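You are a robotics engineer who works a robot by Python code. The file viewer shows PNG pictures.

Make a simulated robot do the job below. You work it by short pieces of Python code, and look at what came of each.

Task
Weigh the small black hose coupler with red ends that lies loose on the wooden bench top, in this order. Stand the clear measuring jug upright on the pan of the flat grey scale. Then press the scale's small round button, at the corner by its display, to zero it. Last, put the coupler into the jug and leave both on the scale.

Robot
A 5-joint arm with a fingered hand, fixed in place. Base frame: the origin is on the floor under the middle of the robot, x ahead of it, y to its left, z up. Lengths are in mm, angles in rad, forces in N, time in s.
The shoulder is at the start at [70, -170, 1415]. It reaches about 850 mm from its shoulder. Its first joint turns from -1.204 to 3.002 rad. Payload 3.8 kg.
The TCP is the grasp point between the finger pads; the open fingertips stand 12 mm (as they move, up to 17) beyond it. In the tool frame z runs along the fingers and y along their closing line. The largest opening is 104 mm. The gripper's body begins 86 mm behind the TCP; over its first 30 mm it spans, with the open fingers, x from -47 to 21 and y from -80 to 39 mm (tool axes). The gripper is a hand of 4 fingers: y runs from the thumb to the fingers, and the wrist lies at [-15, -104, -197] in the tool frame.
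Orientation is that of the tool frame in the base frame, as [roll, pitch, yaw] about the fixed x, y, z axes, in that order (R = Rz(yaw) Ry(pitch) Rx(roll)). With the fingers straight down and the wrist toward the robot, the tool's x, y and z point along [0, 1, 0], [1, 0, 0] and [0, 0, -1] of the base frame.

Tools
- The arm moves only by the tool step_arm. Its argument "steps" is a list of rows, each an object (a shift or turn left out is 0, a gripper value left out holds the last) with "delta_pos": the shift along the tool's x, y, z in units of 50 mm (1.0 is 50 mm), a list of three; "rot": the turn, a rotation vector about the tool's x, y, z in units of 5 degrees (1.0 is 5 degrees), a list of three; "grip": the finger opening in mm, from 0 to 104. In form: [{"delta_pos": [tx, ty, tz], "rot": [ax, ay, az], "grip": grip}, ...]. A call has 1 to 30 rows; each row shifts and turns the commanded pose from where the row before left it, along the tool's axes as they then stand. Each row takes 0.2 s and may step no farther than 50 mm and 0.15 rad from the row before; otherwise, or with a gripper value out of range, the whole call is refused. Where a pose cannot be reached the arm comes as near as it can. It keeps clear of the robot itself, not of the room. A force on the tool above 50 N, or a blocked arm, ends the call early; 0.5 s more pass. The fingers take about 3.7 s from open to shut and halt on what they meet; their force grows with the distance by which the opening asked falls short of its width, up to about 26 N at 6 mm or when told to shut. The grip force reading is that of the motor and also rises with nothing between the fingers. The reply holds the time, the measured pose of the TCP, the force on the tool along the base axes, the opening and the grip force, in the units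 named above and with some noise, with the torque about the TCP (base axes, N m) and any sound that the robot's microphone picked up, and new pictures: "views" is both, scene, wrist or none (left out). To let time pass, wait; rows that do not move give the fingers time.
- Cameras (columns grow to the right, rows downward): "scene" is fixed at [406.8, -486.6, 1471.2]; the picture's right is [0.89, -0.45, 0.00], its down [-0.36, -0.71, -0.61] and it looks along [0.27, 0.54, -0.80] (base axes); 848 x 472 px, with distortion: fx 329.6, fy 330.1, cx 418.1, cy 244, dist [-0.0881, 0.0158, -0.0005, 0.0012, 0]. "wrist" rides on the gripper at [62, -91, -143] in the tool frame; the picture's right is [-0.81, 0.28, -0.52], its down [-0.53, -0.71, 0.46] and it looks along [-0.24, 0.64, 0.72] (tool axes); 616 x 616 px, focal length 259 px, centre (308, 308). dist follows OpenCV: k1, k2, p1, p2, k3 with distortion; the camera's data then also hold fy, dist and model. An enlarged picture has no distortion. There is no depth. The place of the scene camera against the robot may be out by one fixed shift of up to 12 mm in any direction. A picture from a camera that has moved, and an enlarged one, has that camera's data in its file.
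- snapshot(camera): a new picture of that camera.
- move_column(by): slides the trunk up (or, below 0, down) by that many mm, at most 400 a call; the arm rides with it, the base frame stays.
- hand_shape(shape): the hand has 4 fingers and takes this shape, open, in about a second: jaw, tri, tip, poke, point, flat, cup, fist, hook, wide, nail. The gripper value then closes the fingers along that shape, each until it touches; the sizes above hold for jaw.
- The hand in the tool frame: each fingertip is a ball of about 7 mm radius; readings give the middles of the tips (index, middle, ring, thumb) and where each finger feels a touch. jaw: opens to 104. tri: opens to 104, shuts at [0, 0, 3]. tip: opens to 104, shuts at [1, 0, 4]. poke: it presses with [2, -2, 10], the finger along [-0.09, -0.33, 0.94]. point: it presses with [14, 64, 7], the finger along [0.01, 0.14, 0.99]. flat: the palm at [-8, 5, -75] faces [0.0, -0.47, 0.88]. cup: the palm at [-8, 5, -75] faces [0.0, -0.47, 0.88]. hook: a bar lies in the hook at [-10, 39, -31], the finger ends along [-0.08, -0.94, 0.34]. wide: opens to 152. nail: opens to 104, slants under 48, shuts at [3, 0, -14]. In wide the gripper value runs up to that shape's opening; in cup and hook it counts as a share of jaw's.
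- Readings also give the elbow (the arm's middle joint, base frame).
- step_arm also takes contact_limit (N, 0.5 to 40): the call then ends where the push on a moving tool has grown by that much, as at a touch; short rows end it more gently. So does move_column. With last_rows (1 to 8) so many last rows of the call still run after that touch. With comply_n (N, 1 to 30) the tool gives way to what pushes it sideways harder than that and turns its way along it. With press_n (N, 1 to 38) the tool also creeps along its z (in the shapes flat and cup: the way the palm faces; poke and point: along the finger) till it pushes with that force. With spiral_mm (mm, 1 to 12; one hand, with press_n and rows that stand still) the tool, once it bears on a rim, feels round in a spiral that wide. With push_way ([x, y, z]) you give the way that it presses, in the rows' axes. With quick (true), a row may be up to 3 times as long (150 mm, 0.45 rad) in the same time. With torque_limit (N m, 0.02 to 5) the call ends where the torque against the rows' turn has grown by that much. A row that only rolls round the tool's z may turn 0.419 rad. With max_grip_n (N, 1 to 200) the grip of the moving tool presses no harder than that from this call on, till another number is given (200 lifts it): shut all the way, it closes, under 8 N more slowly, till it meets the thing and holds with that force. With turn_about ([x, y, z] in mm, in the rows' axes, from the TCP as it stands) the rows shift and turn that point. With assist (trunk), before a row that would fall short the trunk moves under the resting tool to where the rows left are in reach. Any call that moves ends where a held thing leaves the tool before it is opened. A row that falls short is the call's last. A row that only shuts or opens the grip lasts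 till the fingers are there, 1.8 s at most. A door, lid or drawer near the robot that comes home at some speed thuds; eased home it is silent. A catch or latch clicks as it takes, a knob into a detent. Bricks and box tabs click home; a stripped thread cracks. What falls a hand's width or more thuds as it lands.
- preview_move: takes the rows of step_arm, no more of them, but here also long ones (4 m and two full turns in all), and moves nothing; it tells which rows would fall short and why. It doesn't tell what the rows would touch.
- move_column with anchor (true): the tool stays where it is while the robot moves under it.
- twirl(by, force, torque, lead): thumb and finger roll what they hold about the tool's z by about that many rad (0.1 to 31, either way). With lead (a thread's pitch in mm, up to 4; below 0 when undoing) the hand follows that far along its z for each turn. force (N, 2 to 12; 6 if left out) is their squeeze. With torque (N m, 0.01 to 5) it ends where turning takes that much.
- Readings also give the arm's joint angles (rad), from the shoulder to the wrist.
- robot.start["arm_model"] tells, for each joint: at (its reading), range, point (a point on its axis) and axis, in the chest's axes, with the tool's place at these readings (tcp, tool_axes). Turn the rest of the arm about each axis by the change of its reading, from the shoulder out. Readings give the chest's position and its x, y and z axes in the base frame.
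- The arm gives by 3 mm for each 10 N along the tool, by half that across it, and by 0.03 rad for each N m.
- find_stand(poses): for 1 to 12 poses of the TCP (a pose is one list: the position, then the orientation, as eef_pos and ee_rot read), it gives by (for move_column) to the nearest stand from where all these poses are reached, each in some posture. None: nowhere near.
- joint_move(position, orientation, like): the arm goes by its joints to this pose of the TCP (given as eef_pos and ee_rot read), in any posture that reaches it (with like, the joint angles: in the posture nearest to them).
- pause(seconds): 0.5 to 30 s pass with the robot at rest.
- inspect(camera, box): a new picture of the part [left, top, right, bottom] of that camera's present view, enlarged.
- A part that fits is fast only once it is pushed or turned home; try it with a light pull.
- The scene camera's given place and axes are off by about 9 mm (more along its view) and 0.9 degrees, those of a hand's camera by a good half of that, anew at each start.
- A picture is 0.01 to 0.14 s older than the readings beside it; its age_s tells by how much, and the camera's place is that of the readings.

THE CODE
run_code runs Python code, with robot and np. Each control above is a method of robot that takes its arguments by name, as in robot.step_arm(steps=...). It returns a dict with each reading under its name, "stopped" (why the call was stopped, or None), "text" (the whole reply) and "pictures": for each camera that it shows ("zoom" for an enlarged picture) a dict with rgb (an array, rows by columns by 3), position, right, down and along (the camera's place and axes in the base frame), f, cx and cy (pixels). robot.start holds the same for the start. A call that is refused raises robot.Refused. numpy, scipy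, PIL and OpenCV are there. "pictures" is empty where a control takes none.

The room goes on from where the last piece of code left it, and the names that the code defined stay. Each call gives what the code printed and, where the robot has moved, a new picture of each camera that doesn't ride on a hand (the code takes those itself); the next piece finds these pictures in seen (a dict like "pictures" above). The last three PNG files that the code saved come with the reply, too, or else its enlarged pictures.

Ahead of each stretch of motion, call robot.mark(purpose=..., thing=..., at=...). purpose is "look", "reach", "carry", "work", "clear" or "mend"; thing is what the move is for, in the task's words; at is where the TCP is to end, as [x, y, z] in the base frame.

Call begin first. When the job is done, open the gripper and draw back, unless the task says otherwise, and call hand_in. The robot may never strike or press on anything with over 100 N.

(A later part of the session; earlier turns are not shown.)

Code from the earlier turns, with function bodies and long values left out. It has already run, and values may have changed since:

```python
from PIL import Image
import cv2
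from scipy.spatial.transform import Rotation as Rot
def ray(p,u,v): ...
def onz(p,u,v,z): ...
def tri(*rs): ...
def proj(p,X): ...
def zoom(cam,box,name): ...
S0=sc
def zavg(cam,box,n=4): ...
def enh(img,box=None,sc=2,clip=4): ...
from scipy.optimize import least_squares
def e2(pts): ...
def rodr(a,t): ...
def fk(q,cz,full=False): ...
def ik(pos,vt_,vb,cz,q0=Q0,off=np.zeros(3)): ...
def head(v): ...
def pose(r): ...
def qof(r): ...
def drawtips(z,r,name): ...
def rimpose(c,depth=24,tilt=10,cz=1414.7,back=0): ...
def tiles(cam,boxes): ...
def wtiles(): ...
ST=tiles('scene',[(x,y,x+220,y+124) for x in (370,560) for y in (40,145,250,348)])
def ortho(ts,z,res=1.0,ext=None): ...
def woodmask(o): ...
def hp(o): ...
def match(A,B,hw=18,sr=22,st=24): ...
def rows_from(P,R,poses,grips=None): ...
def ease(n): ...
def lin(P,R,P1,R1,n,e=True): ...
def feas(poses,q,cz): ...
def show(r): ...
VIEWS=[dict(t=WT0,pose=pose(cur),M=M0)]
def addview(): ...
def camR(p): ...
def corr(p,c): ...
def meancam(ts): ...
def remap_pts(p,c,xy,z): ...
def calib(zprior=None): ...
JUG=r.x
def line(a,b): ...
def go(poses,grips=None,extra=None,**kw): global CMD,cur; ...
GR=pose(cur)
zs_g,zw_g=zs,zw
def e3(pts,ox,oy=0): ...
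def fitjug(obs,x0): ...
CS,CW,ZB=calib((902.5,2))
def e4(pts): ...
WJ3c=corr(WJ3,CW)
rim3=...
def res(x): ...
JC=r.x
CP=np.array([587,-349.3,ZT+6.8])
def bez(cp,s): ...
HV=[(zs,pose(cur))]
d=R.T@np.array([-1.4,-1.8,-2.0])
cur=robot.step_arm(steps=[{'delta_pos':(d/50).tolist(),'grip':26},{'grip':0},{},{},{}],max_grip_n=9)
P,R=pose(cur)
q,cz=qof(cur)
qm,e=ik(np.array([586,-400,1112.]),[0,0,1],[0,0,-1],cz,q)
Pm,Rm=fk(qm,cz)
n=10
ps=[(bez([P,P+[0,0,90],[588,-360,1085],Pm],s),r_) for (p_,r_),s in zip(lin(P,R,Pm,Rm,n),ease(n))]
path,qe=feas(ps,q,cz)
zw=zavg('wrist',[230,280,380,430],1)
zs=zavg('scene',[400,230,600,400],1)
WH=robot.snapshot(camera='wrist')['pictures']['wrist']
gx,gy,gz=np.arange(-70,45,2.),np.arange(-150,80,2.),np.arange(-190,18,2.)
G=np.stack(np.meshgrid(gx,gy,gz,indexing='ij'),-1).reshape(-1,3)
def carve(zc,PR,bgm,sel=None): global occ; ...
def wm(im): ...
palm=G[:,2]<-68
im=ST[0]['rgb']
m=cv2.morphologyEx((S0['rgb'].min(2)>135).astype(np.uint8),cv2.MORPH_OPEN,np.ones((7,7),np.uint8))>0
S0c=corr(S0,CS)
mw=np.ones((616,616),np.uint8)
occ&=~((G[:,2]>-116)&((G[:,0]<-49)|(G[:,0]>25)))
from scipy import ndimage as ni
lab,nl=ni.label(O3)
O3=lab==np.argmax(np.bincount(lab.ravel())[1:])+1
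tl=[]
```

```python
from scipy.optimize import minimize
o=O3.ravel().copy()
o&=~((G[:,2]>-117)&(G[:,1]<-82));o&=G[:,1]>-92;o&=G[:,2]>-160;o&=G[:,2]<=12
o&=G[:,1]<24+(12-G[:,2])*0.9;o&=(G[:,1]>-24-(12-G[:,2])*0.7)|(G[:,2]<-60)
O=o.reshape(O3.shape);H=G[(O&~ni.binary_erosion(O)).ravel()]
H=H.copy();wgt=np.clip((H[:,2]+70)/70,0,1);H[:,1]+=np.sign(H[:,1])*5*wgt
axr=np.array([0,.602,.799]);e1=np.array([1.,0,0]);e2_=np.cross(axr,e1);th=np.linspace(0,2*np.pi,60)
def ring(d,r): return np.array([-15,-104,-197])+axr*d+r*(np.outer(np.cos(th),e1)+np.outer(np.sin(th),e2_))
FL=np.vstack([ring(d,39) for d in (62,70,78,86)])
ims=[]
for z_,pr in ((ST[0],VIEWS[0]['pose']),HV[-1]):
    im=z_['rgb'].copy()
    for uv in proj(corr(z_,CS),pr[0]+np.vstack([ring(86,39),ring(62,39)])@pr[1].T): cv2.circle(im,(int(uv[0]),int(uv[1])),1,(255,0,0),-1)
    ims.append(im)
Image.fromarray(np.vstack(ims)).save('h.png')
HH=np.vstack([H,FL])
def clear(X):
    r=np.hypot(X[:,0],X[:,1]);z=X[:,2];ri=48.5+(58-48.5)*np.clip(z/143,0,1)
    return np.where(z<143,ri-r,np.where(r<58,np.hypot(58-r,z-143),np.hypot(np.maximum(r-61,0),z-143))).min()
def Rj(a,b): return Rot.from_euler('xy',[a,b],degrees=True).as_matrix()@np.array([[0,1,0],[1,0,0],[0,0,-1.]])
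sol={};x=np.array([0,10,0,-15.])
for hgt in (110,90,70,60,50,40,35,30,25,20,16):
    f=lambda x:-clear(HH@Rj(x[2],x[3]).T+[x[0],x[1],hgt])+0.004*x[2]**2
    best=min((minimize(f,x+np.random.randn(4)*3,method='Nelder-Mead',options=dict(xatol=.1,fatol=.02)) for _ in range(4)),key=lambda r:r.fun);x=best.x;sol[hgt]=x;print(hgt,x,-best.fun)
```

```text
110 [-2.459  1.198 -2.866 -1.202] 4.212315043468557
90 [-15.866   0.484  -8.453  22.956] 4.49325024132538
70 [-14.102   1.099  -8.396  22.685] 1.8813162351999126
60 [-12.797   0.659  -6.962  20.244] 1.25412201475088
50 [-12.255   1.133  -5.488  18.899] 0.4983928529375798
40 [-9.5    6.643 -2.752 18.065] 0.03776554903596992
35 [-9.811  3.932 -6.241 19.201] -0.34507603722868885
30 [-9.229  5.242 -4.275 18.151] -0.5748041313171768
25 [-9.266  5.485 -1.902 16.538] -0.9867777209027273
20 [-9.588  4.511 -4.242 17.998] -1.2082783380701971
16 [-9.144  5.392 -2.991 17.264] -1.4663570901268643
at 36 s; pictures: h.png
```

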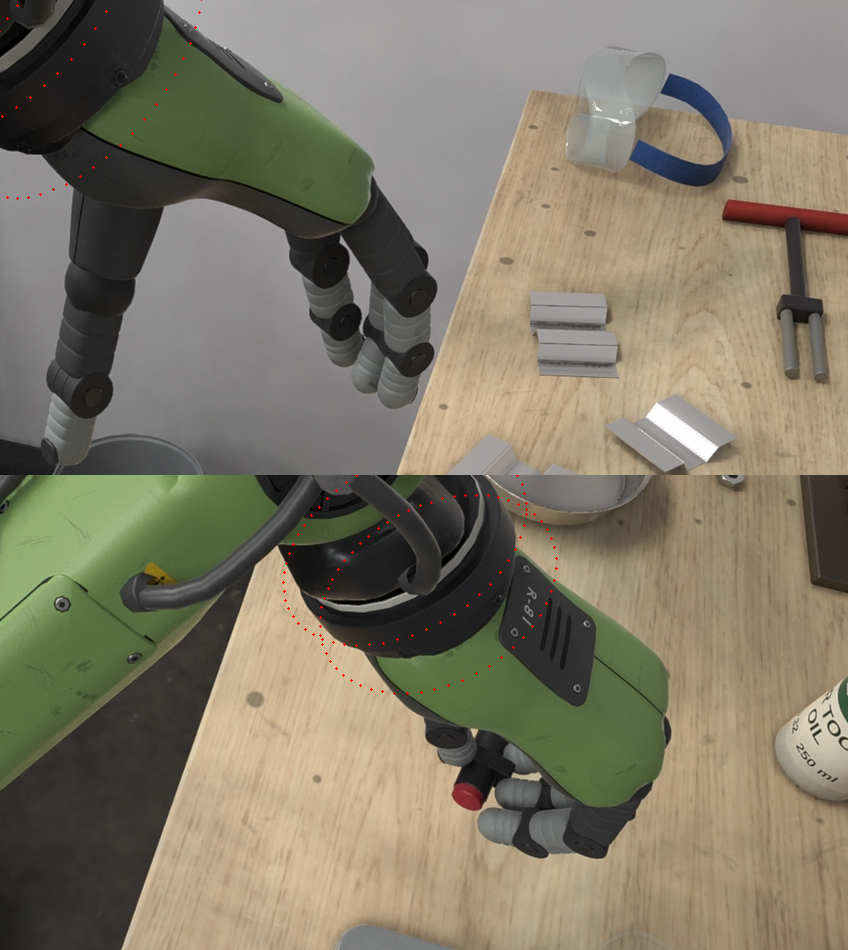

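```python
P,R=pose(cur)
def onx(zc,uv,x,PR):
    o_,d=ray(zc,*uv);o_=PR[1].T@(o_-PR[0]);d=PR[1].T@d;return o_+d*(x-o_[0])/d[0]
zwc,zsc=corr(zw,CW),corr(zs,CS)
for n_,zc,uv,xs in [('iDIP',zwc,(339,168),(14,17)),('iPIP',zwc,(421,56),(17,21)),('tIP',zwc,(314,404),(9,13)),('tMCP',zwc,(490,450),(0,4,8)),('rDIP',zsc,(530,371),(-35,-38)),('rPIP',zsc,(588,375),(-38,-42)),('tIP',zsc,(447,262),(-8,-4))]:
    print(n_,[onx(zc,uv,x_,(P,R)).round(1) for x_ in xs])
s0=corr(ST[0],CS)
for n_,uv,xs in [('tMCP',(100,288),(0,5)),('tbaseL',(74,195),(0,5)),('tbaseR',(162,208),(0,5)),('rMCP',(355,205),(-35,-30)),('rPIP',(418,294),(-42,)),('rDIP',(418,358),(-38,)),('knuckle',(372,170),(-35,-20)),('heel',(75,190),(-35,-25)),('heel2',(130,207),(-35,-25))]:
    print(n_,[onx(s0,uv,x_,VIEWS[0]['pose']).round(1) for x_ in xs])
```

```text
iDIP [array([14. , 19.5, -9.9]), array([ 17. ,  13. , -17.5])]
iPIP [array([ 17. ,  27. , -35.1]), array([ 21. ,  17.2, -43.8])]
tIP [array([  9. , -26.1, -17.8]), array([ 13. , -30.8, -26.5])]
tMCP [array([  0. , -36.5, -48.2]), array([  4. , -40. , -53.9]), array([  8. , -43.5, -59.6])]
rDIP [array([-35. ,  18.4,  -8.8]), array([-38. ,  16.6, -16.1])]
rPIP [array([-38. ,  32.9, -31.5]), array([-42. ,  30.1, -40.8])]
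tIP [array([ -8. , -22.8, -20.5]), array([ -4. , -21.7, -12.6])]
tMCP [array([  0. , -42.9, -54.3]), array([  5. , -40.9, -51. ])]
tbaseL [array([  0. , -49.3, -85.8]), array([  5. , -47.3, -83. ])]
tbaseR [array([  0. , -20.6, -75. ]), array([  5. , -18.2, -72. ])]
rMCP [array([-35. ,  26.9, -81.2]), array([-30. ,  30.4, -78. ])]
rPIP [array([-42. ,  50.9, -49.3])]
rDIP [array([-38. ,  59. , -20.6])]
knuckle [array([-35. ,  31.5, -90.7]), array([-20. ,  42.4, -81.6])]
heel [array([ -35. ,  -62.5, -106.5]), array([ -25. ,  -58.6, -100.9])]
heel2 [array([-35. , -47. , -98.2]), array([-25. , -42.5, -92.4])]
at 36 s; pictures: none, as the robot has not moved
```

```python
sph=np.random.RandomState(0).randn(120,3);sph/=np.linalg.norm(sph,axis=1)[:,None]
def caps(ch):
    ch=np.array(ch,float);out=[]
    for a,b in zip(ch,ch[1:]):
        for s_ in np.linspace(0,1,6): c=a+(b-a)*s_;out.append(c[:3]+c[3]*sph)
    return np.vstack(out)
FG=np.vstack([caps([(6.5,19,4,7.5),(7,25,-11,10),(8,32,-35,11.5),(8,22,-72,13)]),caps([(-11,19,4,7.5),(-11,28,-10,10),(-11,37,-35,11.5),(-11,27,-75,12)]),caps([(-27,19,0,7.5),(-28,27,-11,10),(-31,36,-36,11.5),(-33,25,-75,13)]),caps([(0,-20,3,8),(1,-29,-18,11),(2,-34,-51,13),(3,-34,-82,17)])])
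o=O3.ravel().copy();o&=(G[:,2]<-70)&(G[:,2]>-150)&(G[:,0]>=-47)&(G[:,0]<=23)
o&=G[:,1]>-52+np.minimum(G[:,2]+90,0)*1.1
o&=~((G[:,2]>-96)&(G[:,1]<-34)&(G[:,0]>-14))
O=o.reshape(O3.shape);PM=G[(O&~ni.binary_erosion(O)).ravel()]
HH=np.vstack([FG,PM]+[ring(d,38) for d in (45,55,65,73)])
sol={};x=np.array([-5,10,0,15.])
for hgt in (130,110,90,70,60,50,40,35,30,25,20,16):
    f=lambda x:-clear(HH@Rj(x[2],x[3]).T+[x[0],x[1],hgt])+0.02*x[2]**2+.002*(x[3]-16)**2
    best=min((minimize(f,x+np.random.randn(4)*3,method='Nelder-Mead',options=dict(xatol=.1,fatol=.02)) for _ in range(5)),key=lambda r:r.fun);x=best.x;sol[hgt]=x;print(hgt,x,-best.fun)
print(Rj(0,16))
```

```text
130 [-4.037 12.032  0.31   4.787] 13.985517741751861
110 [-5.639 14.815 -0.07   5.679] 9.014869077969434
90 [-7.136 14.971  0.187  8.303] 7.709693525310303
70 [-8.462 15.461  1.209 10.726] 6.380978090948695
60 [-8.298 14.089 -1.162 10.013] 5.8286814817897135
50 [-7.742 14.676 -0.181  9.05 ] 5.1922745806995785
40 [-10.532  14.02   -0.062  14.034] 4.348730081145336
35 [-10.589  15.476   2.029  14.835] 3.929544647106624
30 [-12.585  13.171   0.009  16.808] 3.3454400395036714
25 [-12.016  13.461   1.548  15.485] 2.974538133428584
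20 [-11.257  15.249   1.794  15.676] 2.696624001434487
16 [-11.112  16.217   2.597  15.69 ] 2.2521542583332774
[[ 0.     0.961 -0.276]
 [ 1.     0.     0.   ]
 [ 0.    -0.276 -0.961]]
at 36 s; pictures: none, as the robot has not moved
```

```python
SJ2=zavg('scene',[490,385,650,472],4)
im=enh(SJ2['rgb'],None,1.5,3);zc=corr(SJ2,CS)
def circ(c,z,r,n=90): t=np.linspace(0,2*np.pi,n);return np.c_[c[0]+r*np.cos(t),c[1]+r*np.sin(t),np.full(n,z)]
for uv in proj(zc,np.vstack([circ(JC,922+JUG[4],JUG[3]),circ(JC,924,JUG[2])])): cv2.circle(im,(int((uv[0]+.5)*1.5),int((uv[1]+.5)*1.5)),1,(255,0,0),-1)
Image.fromarray(im).save('sj.png')
def inpose(hgt,q0,c,cz):
    hs=[25,40,70,110,150,190]
    ox=np.interp(hgt,hs,[-11,-10.3,-8.5,-6,-4,-3]);oy=np.interp(hgt,hs,[14,14,14.5,14.5,14,14]);tl=np.radians(np.interp(hgt,hs,[14.5,13.5,10.5,6,4,2]))
    Rr=Rj(0,np.degrees(tl));off=Rr.T@np.array([-ox,-oy,0])
    q_,e=ik(np.array([c[0],c[1],922+hgt]),Rr.T@[0,0,1],[0,0,1],cz,q0,off=off);return q_,e
q,cz=qof(cur);qq=q
for hgt in (190,165,150,130,110,90,70,50,40,30,25):
    qq,e=inpose(hgt,qq,JC,cz);p_,r_,pts=fk(qq,cz,True);print(hgt,qq,round(e,1),p_,round(head(r_[:,1])),'cam',(p_+r_@[62,-91,-143]).round())
```

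```text
190 [ 0.731  0.618  1.176 -1.576  0.851] 0.0 [ 587.263 -530.157 1112.   ] -68 cam [ 613. -427. 1258.]
165 [ 0.72   0.604  1.116 -1.529  0.876] 0.0 [ 587.175 -529.773 1087.   ] -69 cam [ 616. -430. 1235.]
150 [ 0.716  0.595  1.075 -1.497  0.889] 0.0 [ 587.118 -529.524 1072.   ] -70 cam [ 618. -432. 1221.]
130 [ 0.714  0.582  1.018 -1.452  0.903] 0.0 [ 587.091 -528.6   1052.   ] -70 cam [ 619. -434. 1202.]
110 [ 0.715  0.57   0.954 -1.402  0.912] 0.0 [ 587.052 -527.643 1032.   ] -71 cam [ 621. -436. 1184.]
90 [ 0.748  0.555  0.841 -1.355  0.933] 0.0 [ 587.034 -526.86  1012.   ] -73 cam [ 626. -442. 1167.]
70 [ 0.793  0.542  0.704 -1.29   0.946] 0.0 [ 587.02  -526.001  992.   ] -74 cam [ 630. -448. 1149.]
50 [ 0.85   0.53   0.541 -1.199  0.937] 0.0 [ 586.481 -525.025  972.   ] -75 cam [ 631. -453. 1131.]
40 [ 0.891  0.526  0.433 -1.134  0.912] 0.0 [ 586.001 -524.362  962.   ] -74 cam [ 631. -454. 1122.]
30 [ 0.941  0.522  0.305 -1.044  0.859] 0.0 [ 585.286 -523.495  952.   ] -72 cam [ 628. -454. 1113.]
25 [ 0.988  0.521  0.197 -0.968  0.799] 0.0 [ 584.519 -522.834  947.   ] -69 cam [ 624. -452. 1108.]
at 36 s; pictures: sj.png
```

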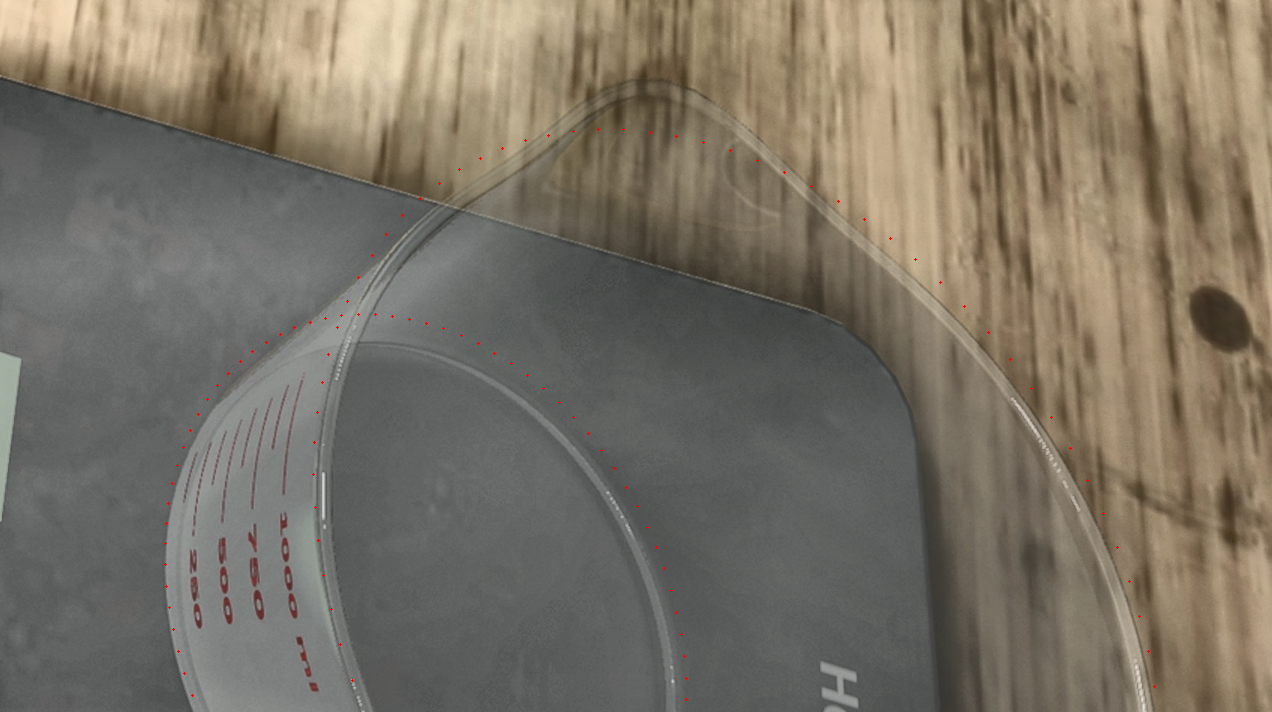

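```python
rim4=e4([(443,203),(400,240),(362,295),(335,365),(319,460),(321,550),(338,640),(360,708),(880,252),(945,308),(1015,385),(1075,475),(1120,575),(1152,700)])
def res(x): return [np.hypot(*(onz(zc,u,v,922+x[2])[:2]-x[:2]))-x[3] for u,v in rim4]+[.5*(np.hypot(*(onz(WJ3c,u,v,922+x[2])[:2]-x[:2]))-x[3]+.5) for u,v in rim3]+[x[2]-142.5]
r=least_squares(res,[575,-540,143,60]);print(r.x,np.round(r.fun,1));JC2=r.x
for hgt in (40,30,25):
    f=lambda x:-min(clear(HH@Rj(0,x[2]).T+[x[0],x[1],h_]) for h_ in (hgt,60,100))
    b=min((minimize(f,np.array([-10,14,13.])+np.random.randn(3)*2,method='Nelder-Mead') for _ in range(4)),key=lambda r:r.fun);print(hgt,b.x,-b.fun)
    if hgt==30: XB=b.x
Rr=Rj(0,XB[2]);offI=Rr.T@np.array([-XB[0],-XB[1],0]);upI=Rr.T@[0,0,1]
qa,e=ik(np.array([JC2[0],JC2[1],1095.]),upI,[0,0,1],cz,q,off=offI);Pa,Ra,pts=fk(qa,cz,True);print(qa,e,Pa,head(Ra[:,1]),pts[3],Pa+Ra@[62,-91,-143])
```

```text
[ 574.75  -539.909  141.441   59.746] [-0.4 -0.1 -0.  -0.2 -0.1  0.1  0.1  0.1 -0.5 -0.4  0.   0.3  0.3  0.2
  0.3  0.7  0.5  0.4  0.  -0.2 -0.3 -0.3 -0.9  0.2  0.3  0.  -1.1]
40 [-10.38   14.275  13.965] 4.376540348743241
30 [-12.57   13.216  16.829] 3.3528475701053964
25 [-12.57   13.216  16.829] 3.020677717607292
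[ 0.978  0.586  0.736 -1.635  1.113] 5.096840580237115e-13 [ 588.215 -527.607 1095.   ] -91.15156027297108 [ 574.021 -484.546 1314.07 ] [ 651.121 -483.159 1258.221]
at 36 s; pictures: none, as the robot has not moved
```

```python
XB=np.array([-11.3,13.9,15.2]);Rr=Rj(0,XB[2]);offI=Rr.T@np.array([-XB[0],-XB[1],0]);upI=Rr.T@[0,0,1]
P,R=pose(cur);q,cz=qof(cur)
qa,e=ik(np.array([JC2[0],JC2[1],1085.]),upI,[0,0,1],cz,q,off=offI);Pa,Ra=fk(qa,cz)
n=10
ps=[(bez([P,[587,-470,1120],Pa+[0,0,30],Pa],s),r_) for (p_,r_),s in zip(lin(P,R,Pa,Ra,n),ease(n))]
path,qe=feas(ps,q,cz)
print([round(clear(p_+HH@r_.T-[JC2[0],JC2[1],922]),1) for p_,r_ in path])
rows=rows_from(P,R,path);print(max(np.linalg.norm(r_['rot']) for r_ in rows)*np.radians(5),robot.preview_move(steps=rows)['text'])
robot.mark(purpose='carry',thing='small black hose coupler',at=[Pa[0],Pa[1],950])
go(path,extra=[{},{}])
P,R=pose(cur);print('axis',P+R@offI,R@upI,[round(clear(P-[0,0,d]+HH@R.T-[JC2[0],JC2[1],922]),1) for d in (0,40,80,110,130,140)])
zw=zavg('wrist',[170,250,430,510],2);im=zw['rgb'].copy()
for uv in proj(corr(zw,CW),np.vstack([circ(JC2,922+JC2[2],JC2[3]),circ(JC2,924,JUG[2])])): cv2.circle(im,(int(uv[0]),int(uv[1])),1,(255,0,0),-1)
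Image.fromarray(enh(im,None,1.5,2)).save('wj.png')
```

```text
[np.float64(50.8), np.float64(44.2), np.float64(38.0), np.float64(36.7), np.float64(37.4), np.float64(36.4), np.float64(34.1), np.float64(31.3), np.float64(27.9), np.float64(24.6)]
0.10669257012283266 every row is in reach
fingertips at the last pose, as now bent (base frame): [[597.0, -536.0, 1077.0], [579.0, -537.0, 1077.0], [562.0, -534.0, 1082.0], [590.0, -513.0, 1085.0]]
t: 39.2
eef_pos: [589.9, -527.1, 1084.0]
ee_rot: [-2.876, -0.004, 0.051]
ft_force: [0.5, -0.1, -0.1]
mean force: [-0.12, 0.03, -0.23]
torque: [-0.02, 0.01, 0.02]
opening: 12.9
grip_force: 9.1
shape: jaw
fingertips: [[6.7, 12.2, 4.2], [-11.0, 12.3, 3.7], [-27.6, 6.8, -0.3], [1.5, -13.5, 2.6]]
touch: [[2.5, 10.5, 3.2], [-6.3, 9.7, 3.9], -, [-0.9, -8.2, 4.6]]
joint angles: [0.939, 0.581, 0.0, 0.766, 0.0, -1.593, 1.066]
elbow: [316.8, -356.1, 1271.3]
joints allow a turn about the tool's z of: [0.0, 0.0]
trunk travel left (down, up): [-868.0, 72.0]
chest position: [0.0, -0.2, 1414.7]
chest axes: [[1.0, 0.0, 0.0], [0.0, 1.0, 0.0003], [0.0, -0.0003, 1.0]]
err [ 1.747  0.923 -1.   ] [ 0.    -0.004  0.008] None
axis [ 576.594 -539.094 1083.941] [-0.004 -0.001  1.   ] [np.float64(22.9), np.float64(8.5), np.float64(5.6), np.float64(3.7), np.float64(0.1), np.float64(-0.6)]
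at 39 s; pictures: scene, wj.png
```

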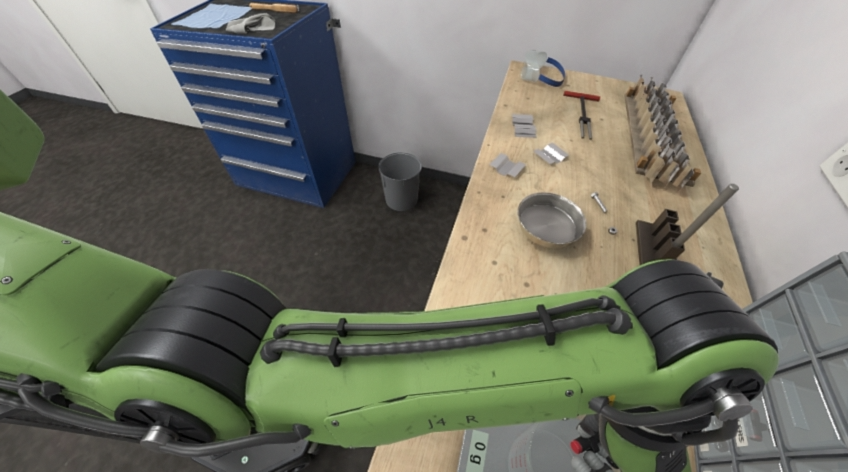

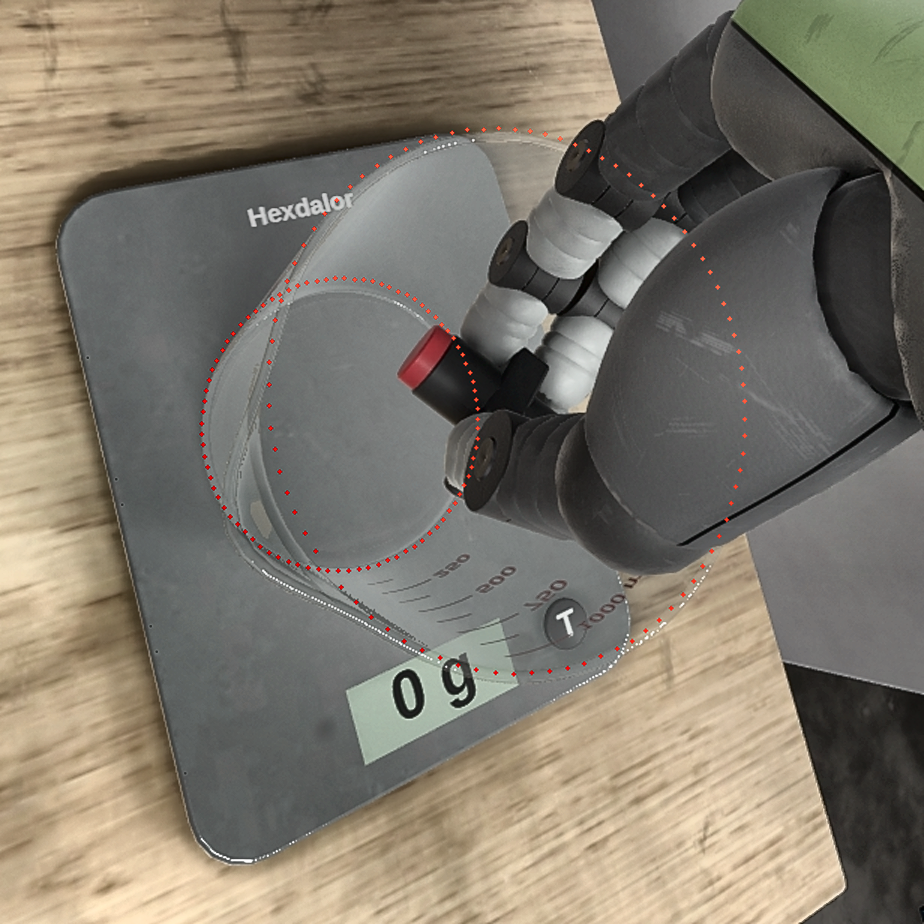

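```python
JX=np.array([574.3,-539.2])
P,R=pose(cur);q,cz=qof(cur);a0=P+R@offI;qq=q;path=[]
for s_ in ease(4):
    qq,e=ik(a0+(np.r_[JX,1044]-a0)*s_,upI,[0,0,1],cz,qq,off=offI);path.append(fk(qq,cz))
go(path)
P,R=pose(cur);cl=[round(clear(P-[0,0,d]+HH@R.T-[JX[0],JX[1],922]),1) for d in (0,40,70,80,90,100)];print('axis',P+R@offI,R@upI,cl)
if cl[3]>1.5:
    cur=robot.move_column(by=-80,contact_limit=2);show(cur)
Image.fromarray(robot.snapshot(camera='wrist')['pictures']['wrist']['rgb']).save('w.png')
zs=zavg('scene',[455,370,655,472],2);Image.fromarray(zs['rgb']).save('sj.png')
```

```text
t: 40.9
eef_pos: [587.4, -525.9, 1043.3]
ee_rot: [-2.874, 0.003, 0.051]
ft_force: [-1.3, -0.3, -0.5]
torque: [-0.01, 0.01, 0.05]
opening: 12.9
grip_force: 9.0
shape: jaw
fingertips: [[6.7, 12.2, 4.2], [-11.0, 12.3, 3.7], [-27.6, 6.8, -0.3], [1.5, -13.5, 2.6]]
touch: [[2.5, 9.4, 3.7], [-6.4, 9.6, 4.3], -, [-0.7, -8.2, 3.9]]
joint angles: [0.911, 0.562, 0.0, 0.682, 0.0, -1.492, 1.087]
elbow: [315.4, -348.3, 1262.5]
joints allow a turn about the tool's z of: [0.0, 0.0]
trunk travel left (down, up): [-868.0, 72.0]
chest position: [0.1, -0.2, 1414.7]
chest axes: [[1.0, 0.0, -0.0001], [0.0, 1.0, 0.0003], [0.0001, -0.0003, 1.0]]
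err [-0.123  1.214 -0.7  ] [ 0.002  0.003 -0.007] None
axis [ 574.094 -537.894 1043.316] [ 0.003 -0.002  1.   ] [np.float64(8.7), np.float64(5.8), np.float64(3.8), np.float64(3.2), np.float64(0.6), np.float64(-0.1)]
t: 46.4
eef_pos: [587.2, -526.1, 964.5]
ee_rot: [-2.871, 0.004, 0.051]
ft_force: [0.3, -0.1, -0.2]
torque: [0.02, -0.01, 0.0]
opening: 12.3
grip_force: 8.9
shape: jaw
fingertips: [[6.7, 12.2, 4.2], [-11.0, 11.7, 3.1], [-27.6, 6.8, -0.3], [1.0, -13.8, 2.5]]
touch: [[3.3, 10.3, 3.6], [-6.2, 8.8, 4.7], -, [-0.7, -9.4, 3.6]]
joint angles: [0.911, 0.562, 0.0, 0.681, 0.0, -1.492, 1.087]
elbow: [315.0, -348.7, 1186.5]
trunk travel left (down, up): [-788.0, 152.0]
chest position: [-0.5, 0.1, 1335.5]
chest axes: [[1.0, 0.0, 0.0], [0.0, 1.0, 0.0003], [0.0, -0.0003, 1.0]]
at 46 s; pictures: scene, w.png, sj.png
```

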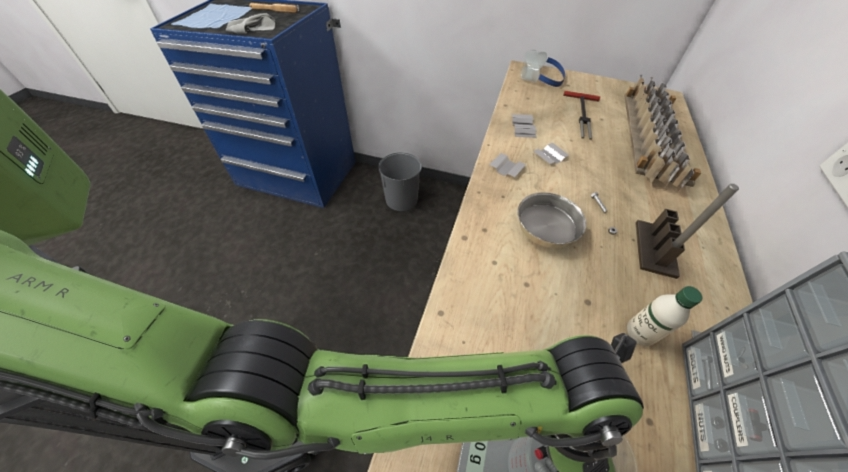

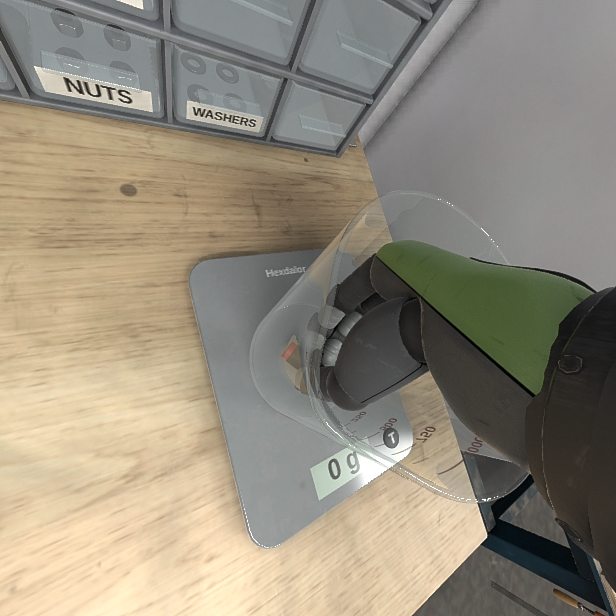

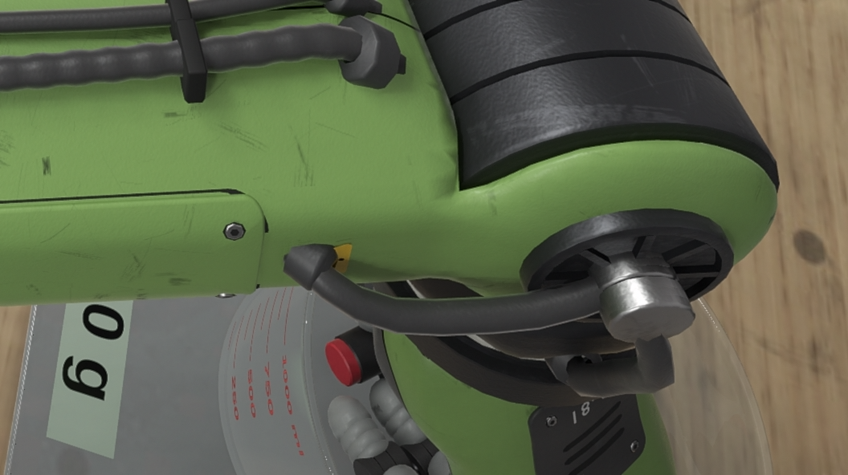

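```python
P,R=pose(cur);q,cz=qof(cur)
Rr=Rj(0,16.5);offK=Rr.T@np.array([12.2,-13.4,0]);upK=Rr.T@[0,0,1]
qk,e=ik(np.r_[JX,946],upK,[0,0,1],cz,q,off=offK);Pk,Rk=fk(qk,cz)
path,qe=feas(lin(P,R,Pk,Rk,6,False),q,cz)
print(qk,e,Pk,[round(clear(p_+HH@r_.T-[JX[0],JX[1],922]),1) for p_,r_ in path])
robot.mark(purpose='carry',thing='small black hose coupler',at=Pk.tolist())
go(path,contact_limit=2)
Image.fromarray(robot.snapshot(camera='wrist')['pictures']['wrist']['rgb']).save('w.png')
zs=zavg('scene',[455,370,655,472],2);Image.fromarray(zs['rgb']).save('sj.png')
```

```text
[ 0.94   0.556  0.568 -1.414  1.094] 4.4266084809733494e-13 [ 587.219 -526.492  946.   ] [np.float64(3.5), np.float64(3.2), np.float64(2.3), np.float64(2.3), np.float64(2.5), np.float64(2.6)]
t: 48.3
eef_pos: [587.9, -526.1, 944.9]
ee_rot: [-2.86, -0.001, 0.044]
ft_force: [0.0, -0.2, -0.3]
torque: [-0.03, 0.02, 0.0]
opening: 12.3
grip_force: 9.4
shape: jaw
fingertips: [[6.7, 12.2, 4.2], [-11.0, 11.7, 3.1], [-27.6, 6.8, -0.3], [1.0, -13.8, 2.5]]
touch: [[2.9, 10.2, 4.0], [-6.3, 8.7, 5.6], -, [0.1, -9.1, 4.2]]
joint angles: [0.923, 0.553, 0.0, 0.593, 0.0, -1.419, 1.098]
elbow: [317.0, -348.7, 1186.7]
joints allow a turn about the tool's z of: [0.0, 0.0]
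trunk travel left (down, up): [-788.0, 152.0]
chest position: [-0.5, 0.2, 1335.5]
chest axes: [[1.0, 0.0, 0.0], [0.0, 1.0, 0.0003], [0.0, -0.0003, 1.0]]
err [ 0.681  0.392 -1.1  ] [-0.006 -0.001  0.005] None
at 48 s; pictures: scene, w.png, sj.png
```

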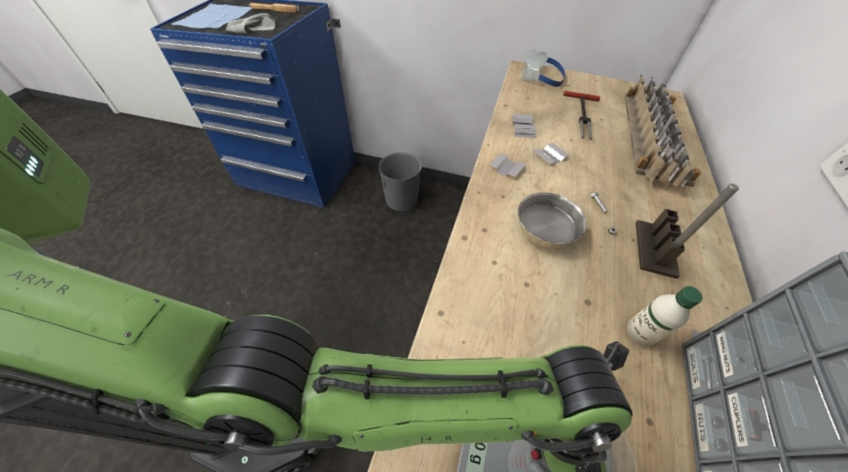

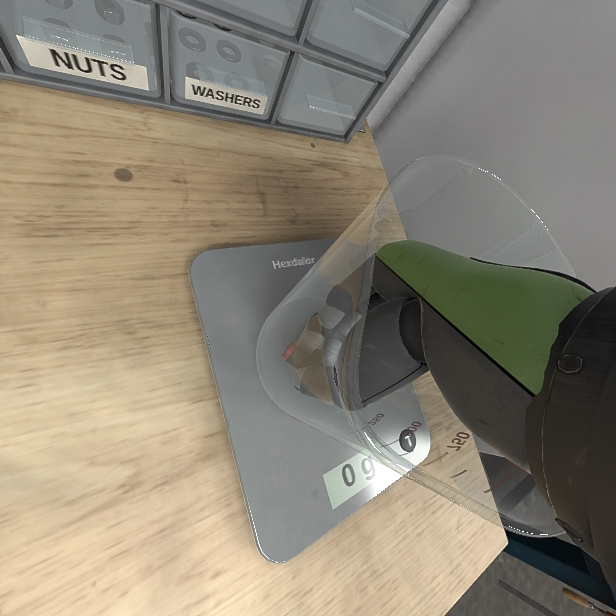

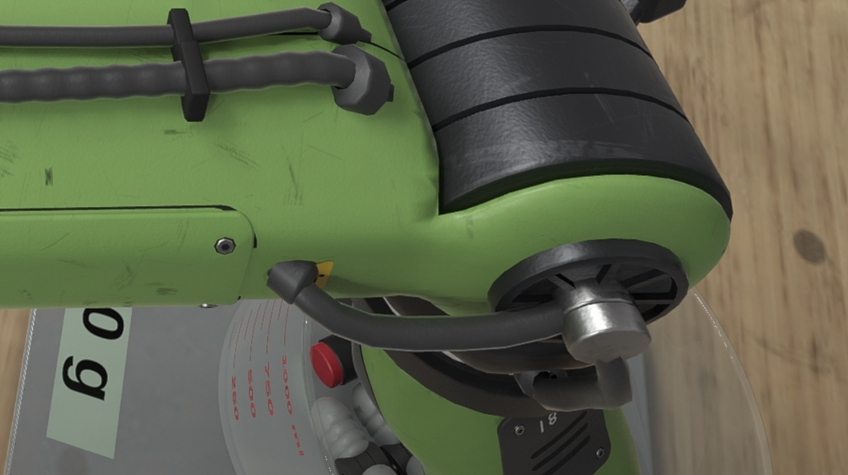

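```python
robot.mark(purpose='clear',thing='small black hose coupler',at=[588,-526,1092])
cur=robot.step_arm(steps=[{'grip':25},{},{},{}]);show(cur)
zw=zavg('wrist',[220,290,450,520],1);Image.fromarray(zw['rgb']).save('w.png')
zs=zavg('scene',[455,370,655,472],2);Image.fromarray(zs['rgb']).save('sj.png')
```

```text
t: 50.0
eef_pos: [587.9, -526.2, 945.1]
ee_rot: [-2.861, -0.003, 0.043]
ft_force: [0.5, 1.0, -0.1]
mean force: [-0.04, 0.23, 0.01]
torque: [-0.04, 0.02, -0.01]
opening: 26.1
grip_force: 0.1
shape: jaw
fingertips: [[6.7, 19.5, 4.3], [-10.6, 18.6, 3.6], [-26.6, 20.4, 0.6], [0.2, -20.9, 2.9]]
touch: [-, -, [-34.3, 50.1, -38.6], -]
joint angles: [0.923, 0.555, 0.0, 0.595, 0.0, -1.419, 1.1]
elbow: [317.0, -348.7, 1186.7]
joints allow a turn about the tool's z of: [0.0, 0.0]
trunk travel left (down, up): [-788.0, 152.0]
chest position: [-0.4, 0.3, 1335.5]
chest axes: [[1.0, 0.0, -0.0001], [0.0, 1.0, 0.0002], [0.0001, -0.0002, 1.0]]
at 50 s; pictures: scene, w.png, sj.png
```

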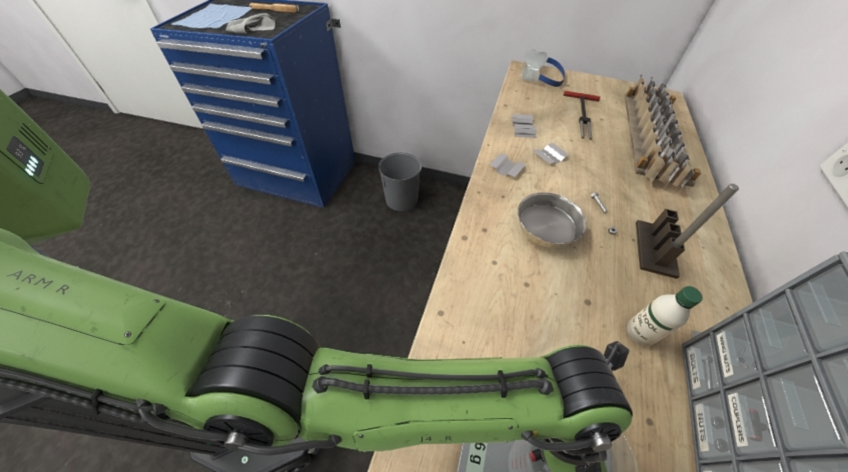

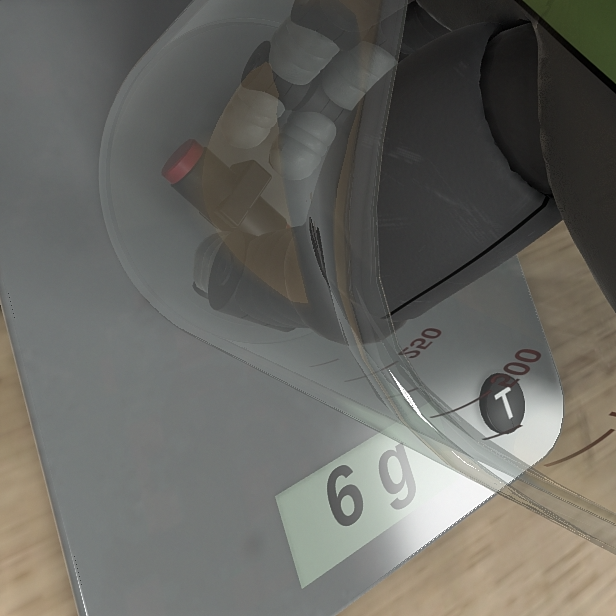

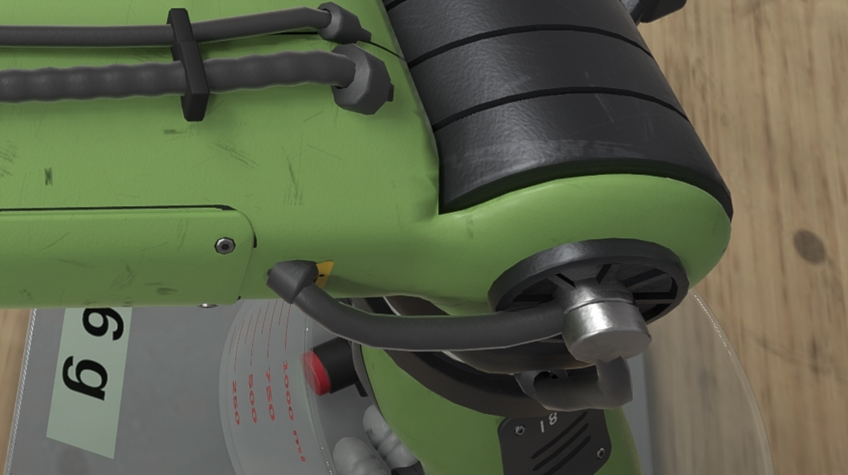

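```python
robot.mark(purpose='clear',thing='clear measuring jug',at=[588,-526,1090])
cur=robot.move_column(by=145,contact_limit=3);show(cur)
zw=zavg('wrist',[170,250,430,510],1);Image.fromarray(zw['rgb']).save('w.png')
```

```text
t: 59.7
eef_pos: [588.1, -526.3, 1090.4]
ee_rot: [-2.856, 0.001, 0.043]
ft_force: [-0.7, 0.1, -0.4]
torque: [-0.05, 0.01, 0.01]
opening: 26.1
grip_force: 0.0
shape: jaw
fingertips: [[6.7, 19.5, 4.3], [-10.6, 18.6, 3.6], [-26.6, 20.4, 0.6], [0.2, -20.9, 2.9]]
joint angles: [0.937, 0.555, 0.0, 0.581, 0.0, -1.422, 1.093]
elbow: [320.8, -346.8, 1329.2]
trunk travel left (down, up): [-933.0, 7.0]
chest position: [0.7, -0.1, 1477.8]
chest axes: [[1.0, 0.0, -0.0001], [0.0, 1.0, 0.0002], [0.0001, -0.0002, 1.0]]
at 60 s; pictures: scene, w.png
```

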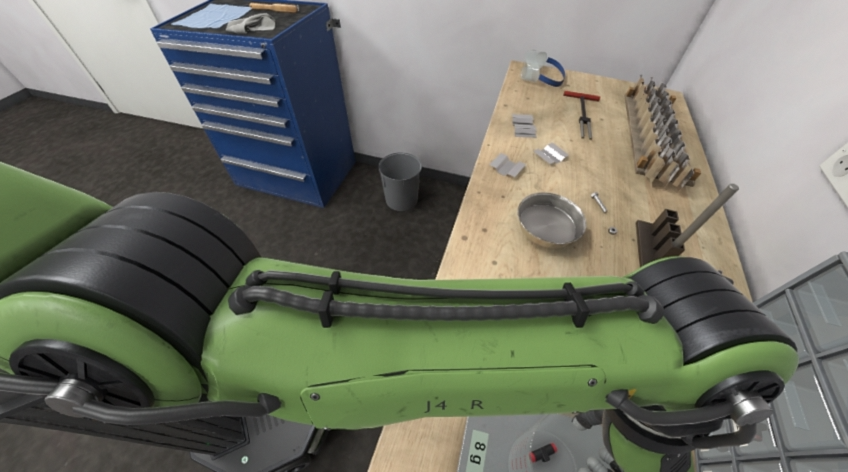

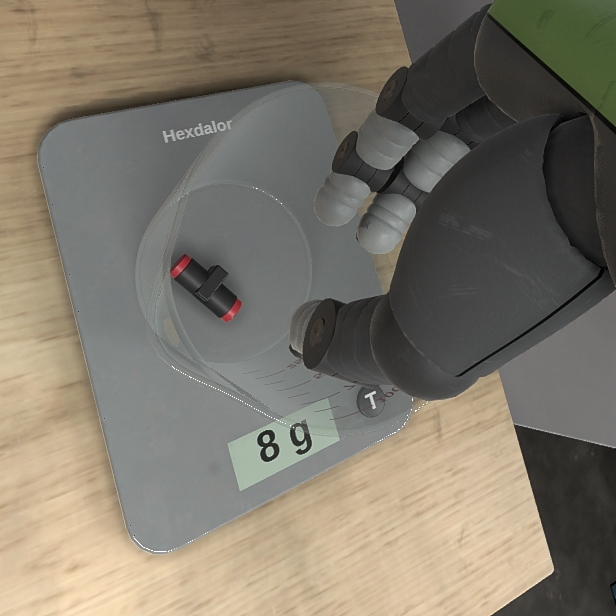

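```python
P,R=pose(cur);q,cz=qof(cur)
qf,e=ik(np.array([545,-350,1140.]),[0,0,1],[0,0,-1],cz,q);Pf,Rf=fk(qf,cz);n=11
ps=[(bez([P,P+[0,15,35],[570,-430,1135],Pf],s),r_) for (p_,r_),s in zip(lin(P,R,Pf,Rf,n),ease(n))]
path,qe=feas(ps,q,cz)
print(robot.preview_move(steps=rows_from(P,R,path))['text'])
robot.mark(purpose='clear',thing='clear measuring jug',at=Pf.tolist())
go(path,[26]+[104]*(n-1))
zs=zavg('scene',[445,360,655,472],1);Image.fromarray(zs['rgb']).save('sj.png')
Image.fromarray(robot.snapshot(camera='wrist')['pictures']['wrist']['rgb']).save('w.png')
```

```text
every row is in reach
fingertips at the last pose, as now bent (base frame): [[565.0, -358.0, 1136.0], [552.0, -371.0, 1136.0], [542.0, -384.0, 1140.0], [530.0, -336.0, 1137.0]]
t: 63.1
eef_pos: [548.0, -352.3, 1139.3]
ee_rot: [-3.138, 0.001, 0.829]
ft_force: [0.4, 0.8, -0.2]
torque: [-0.01, -0.02, -0.02]
opening: 102.8
grip_force: 0.0
shape: jaw
fingertips: [[5.4, 56.5, 2.8], [-10.9, 58.6, 3.8], [-28.1, 59.0, 1.4], [0.1, -59.6, 2.2]]
joint angles: [0.372, 0.422, 0.0, 1.815, 0.0, -1.693, 0.688]
elbow: [209.6, -310.0, 1203.0]
joints allow a turn about the tool's z of: [0.0, 0.0]
trunk travel left (down, up): [-933.0, 7.0]
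chest position: [0.7, -0.1, 1477.8]
chest axes: [[1.0, 0.0, -0.0001], [0.0, 1.0, 0.0003], [0.0001, -0.0003, 1.0]]
err [ 3.  -2.3 -0.7] [ 0.002  0.003 -0.002] None
at 63 s; pictures: scene, sj.png, w.png
```

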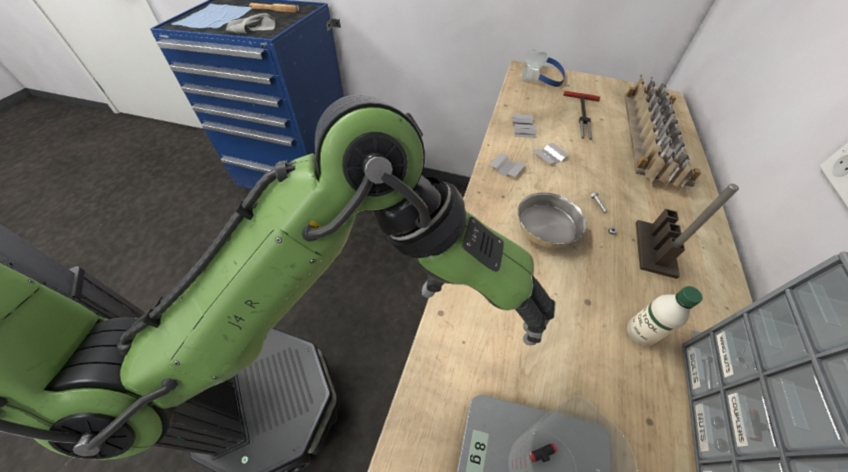

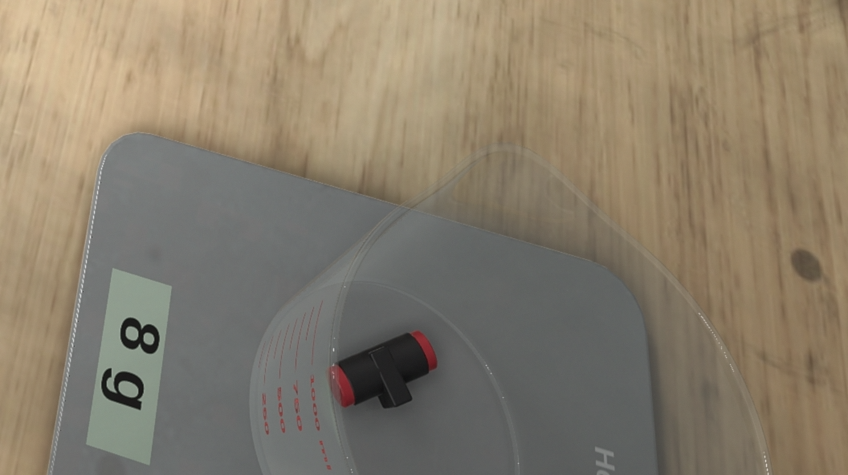

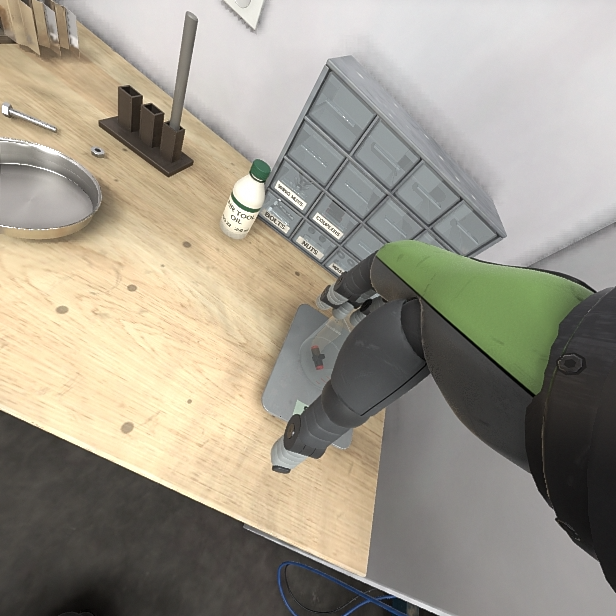

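Request:
hand_in()

```text
Handed in.
```

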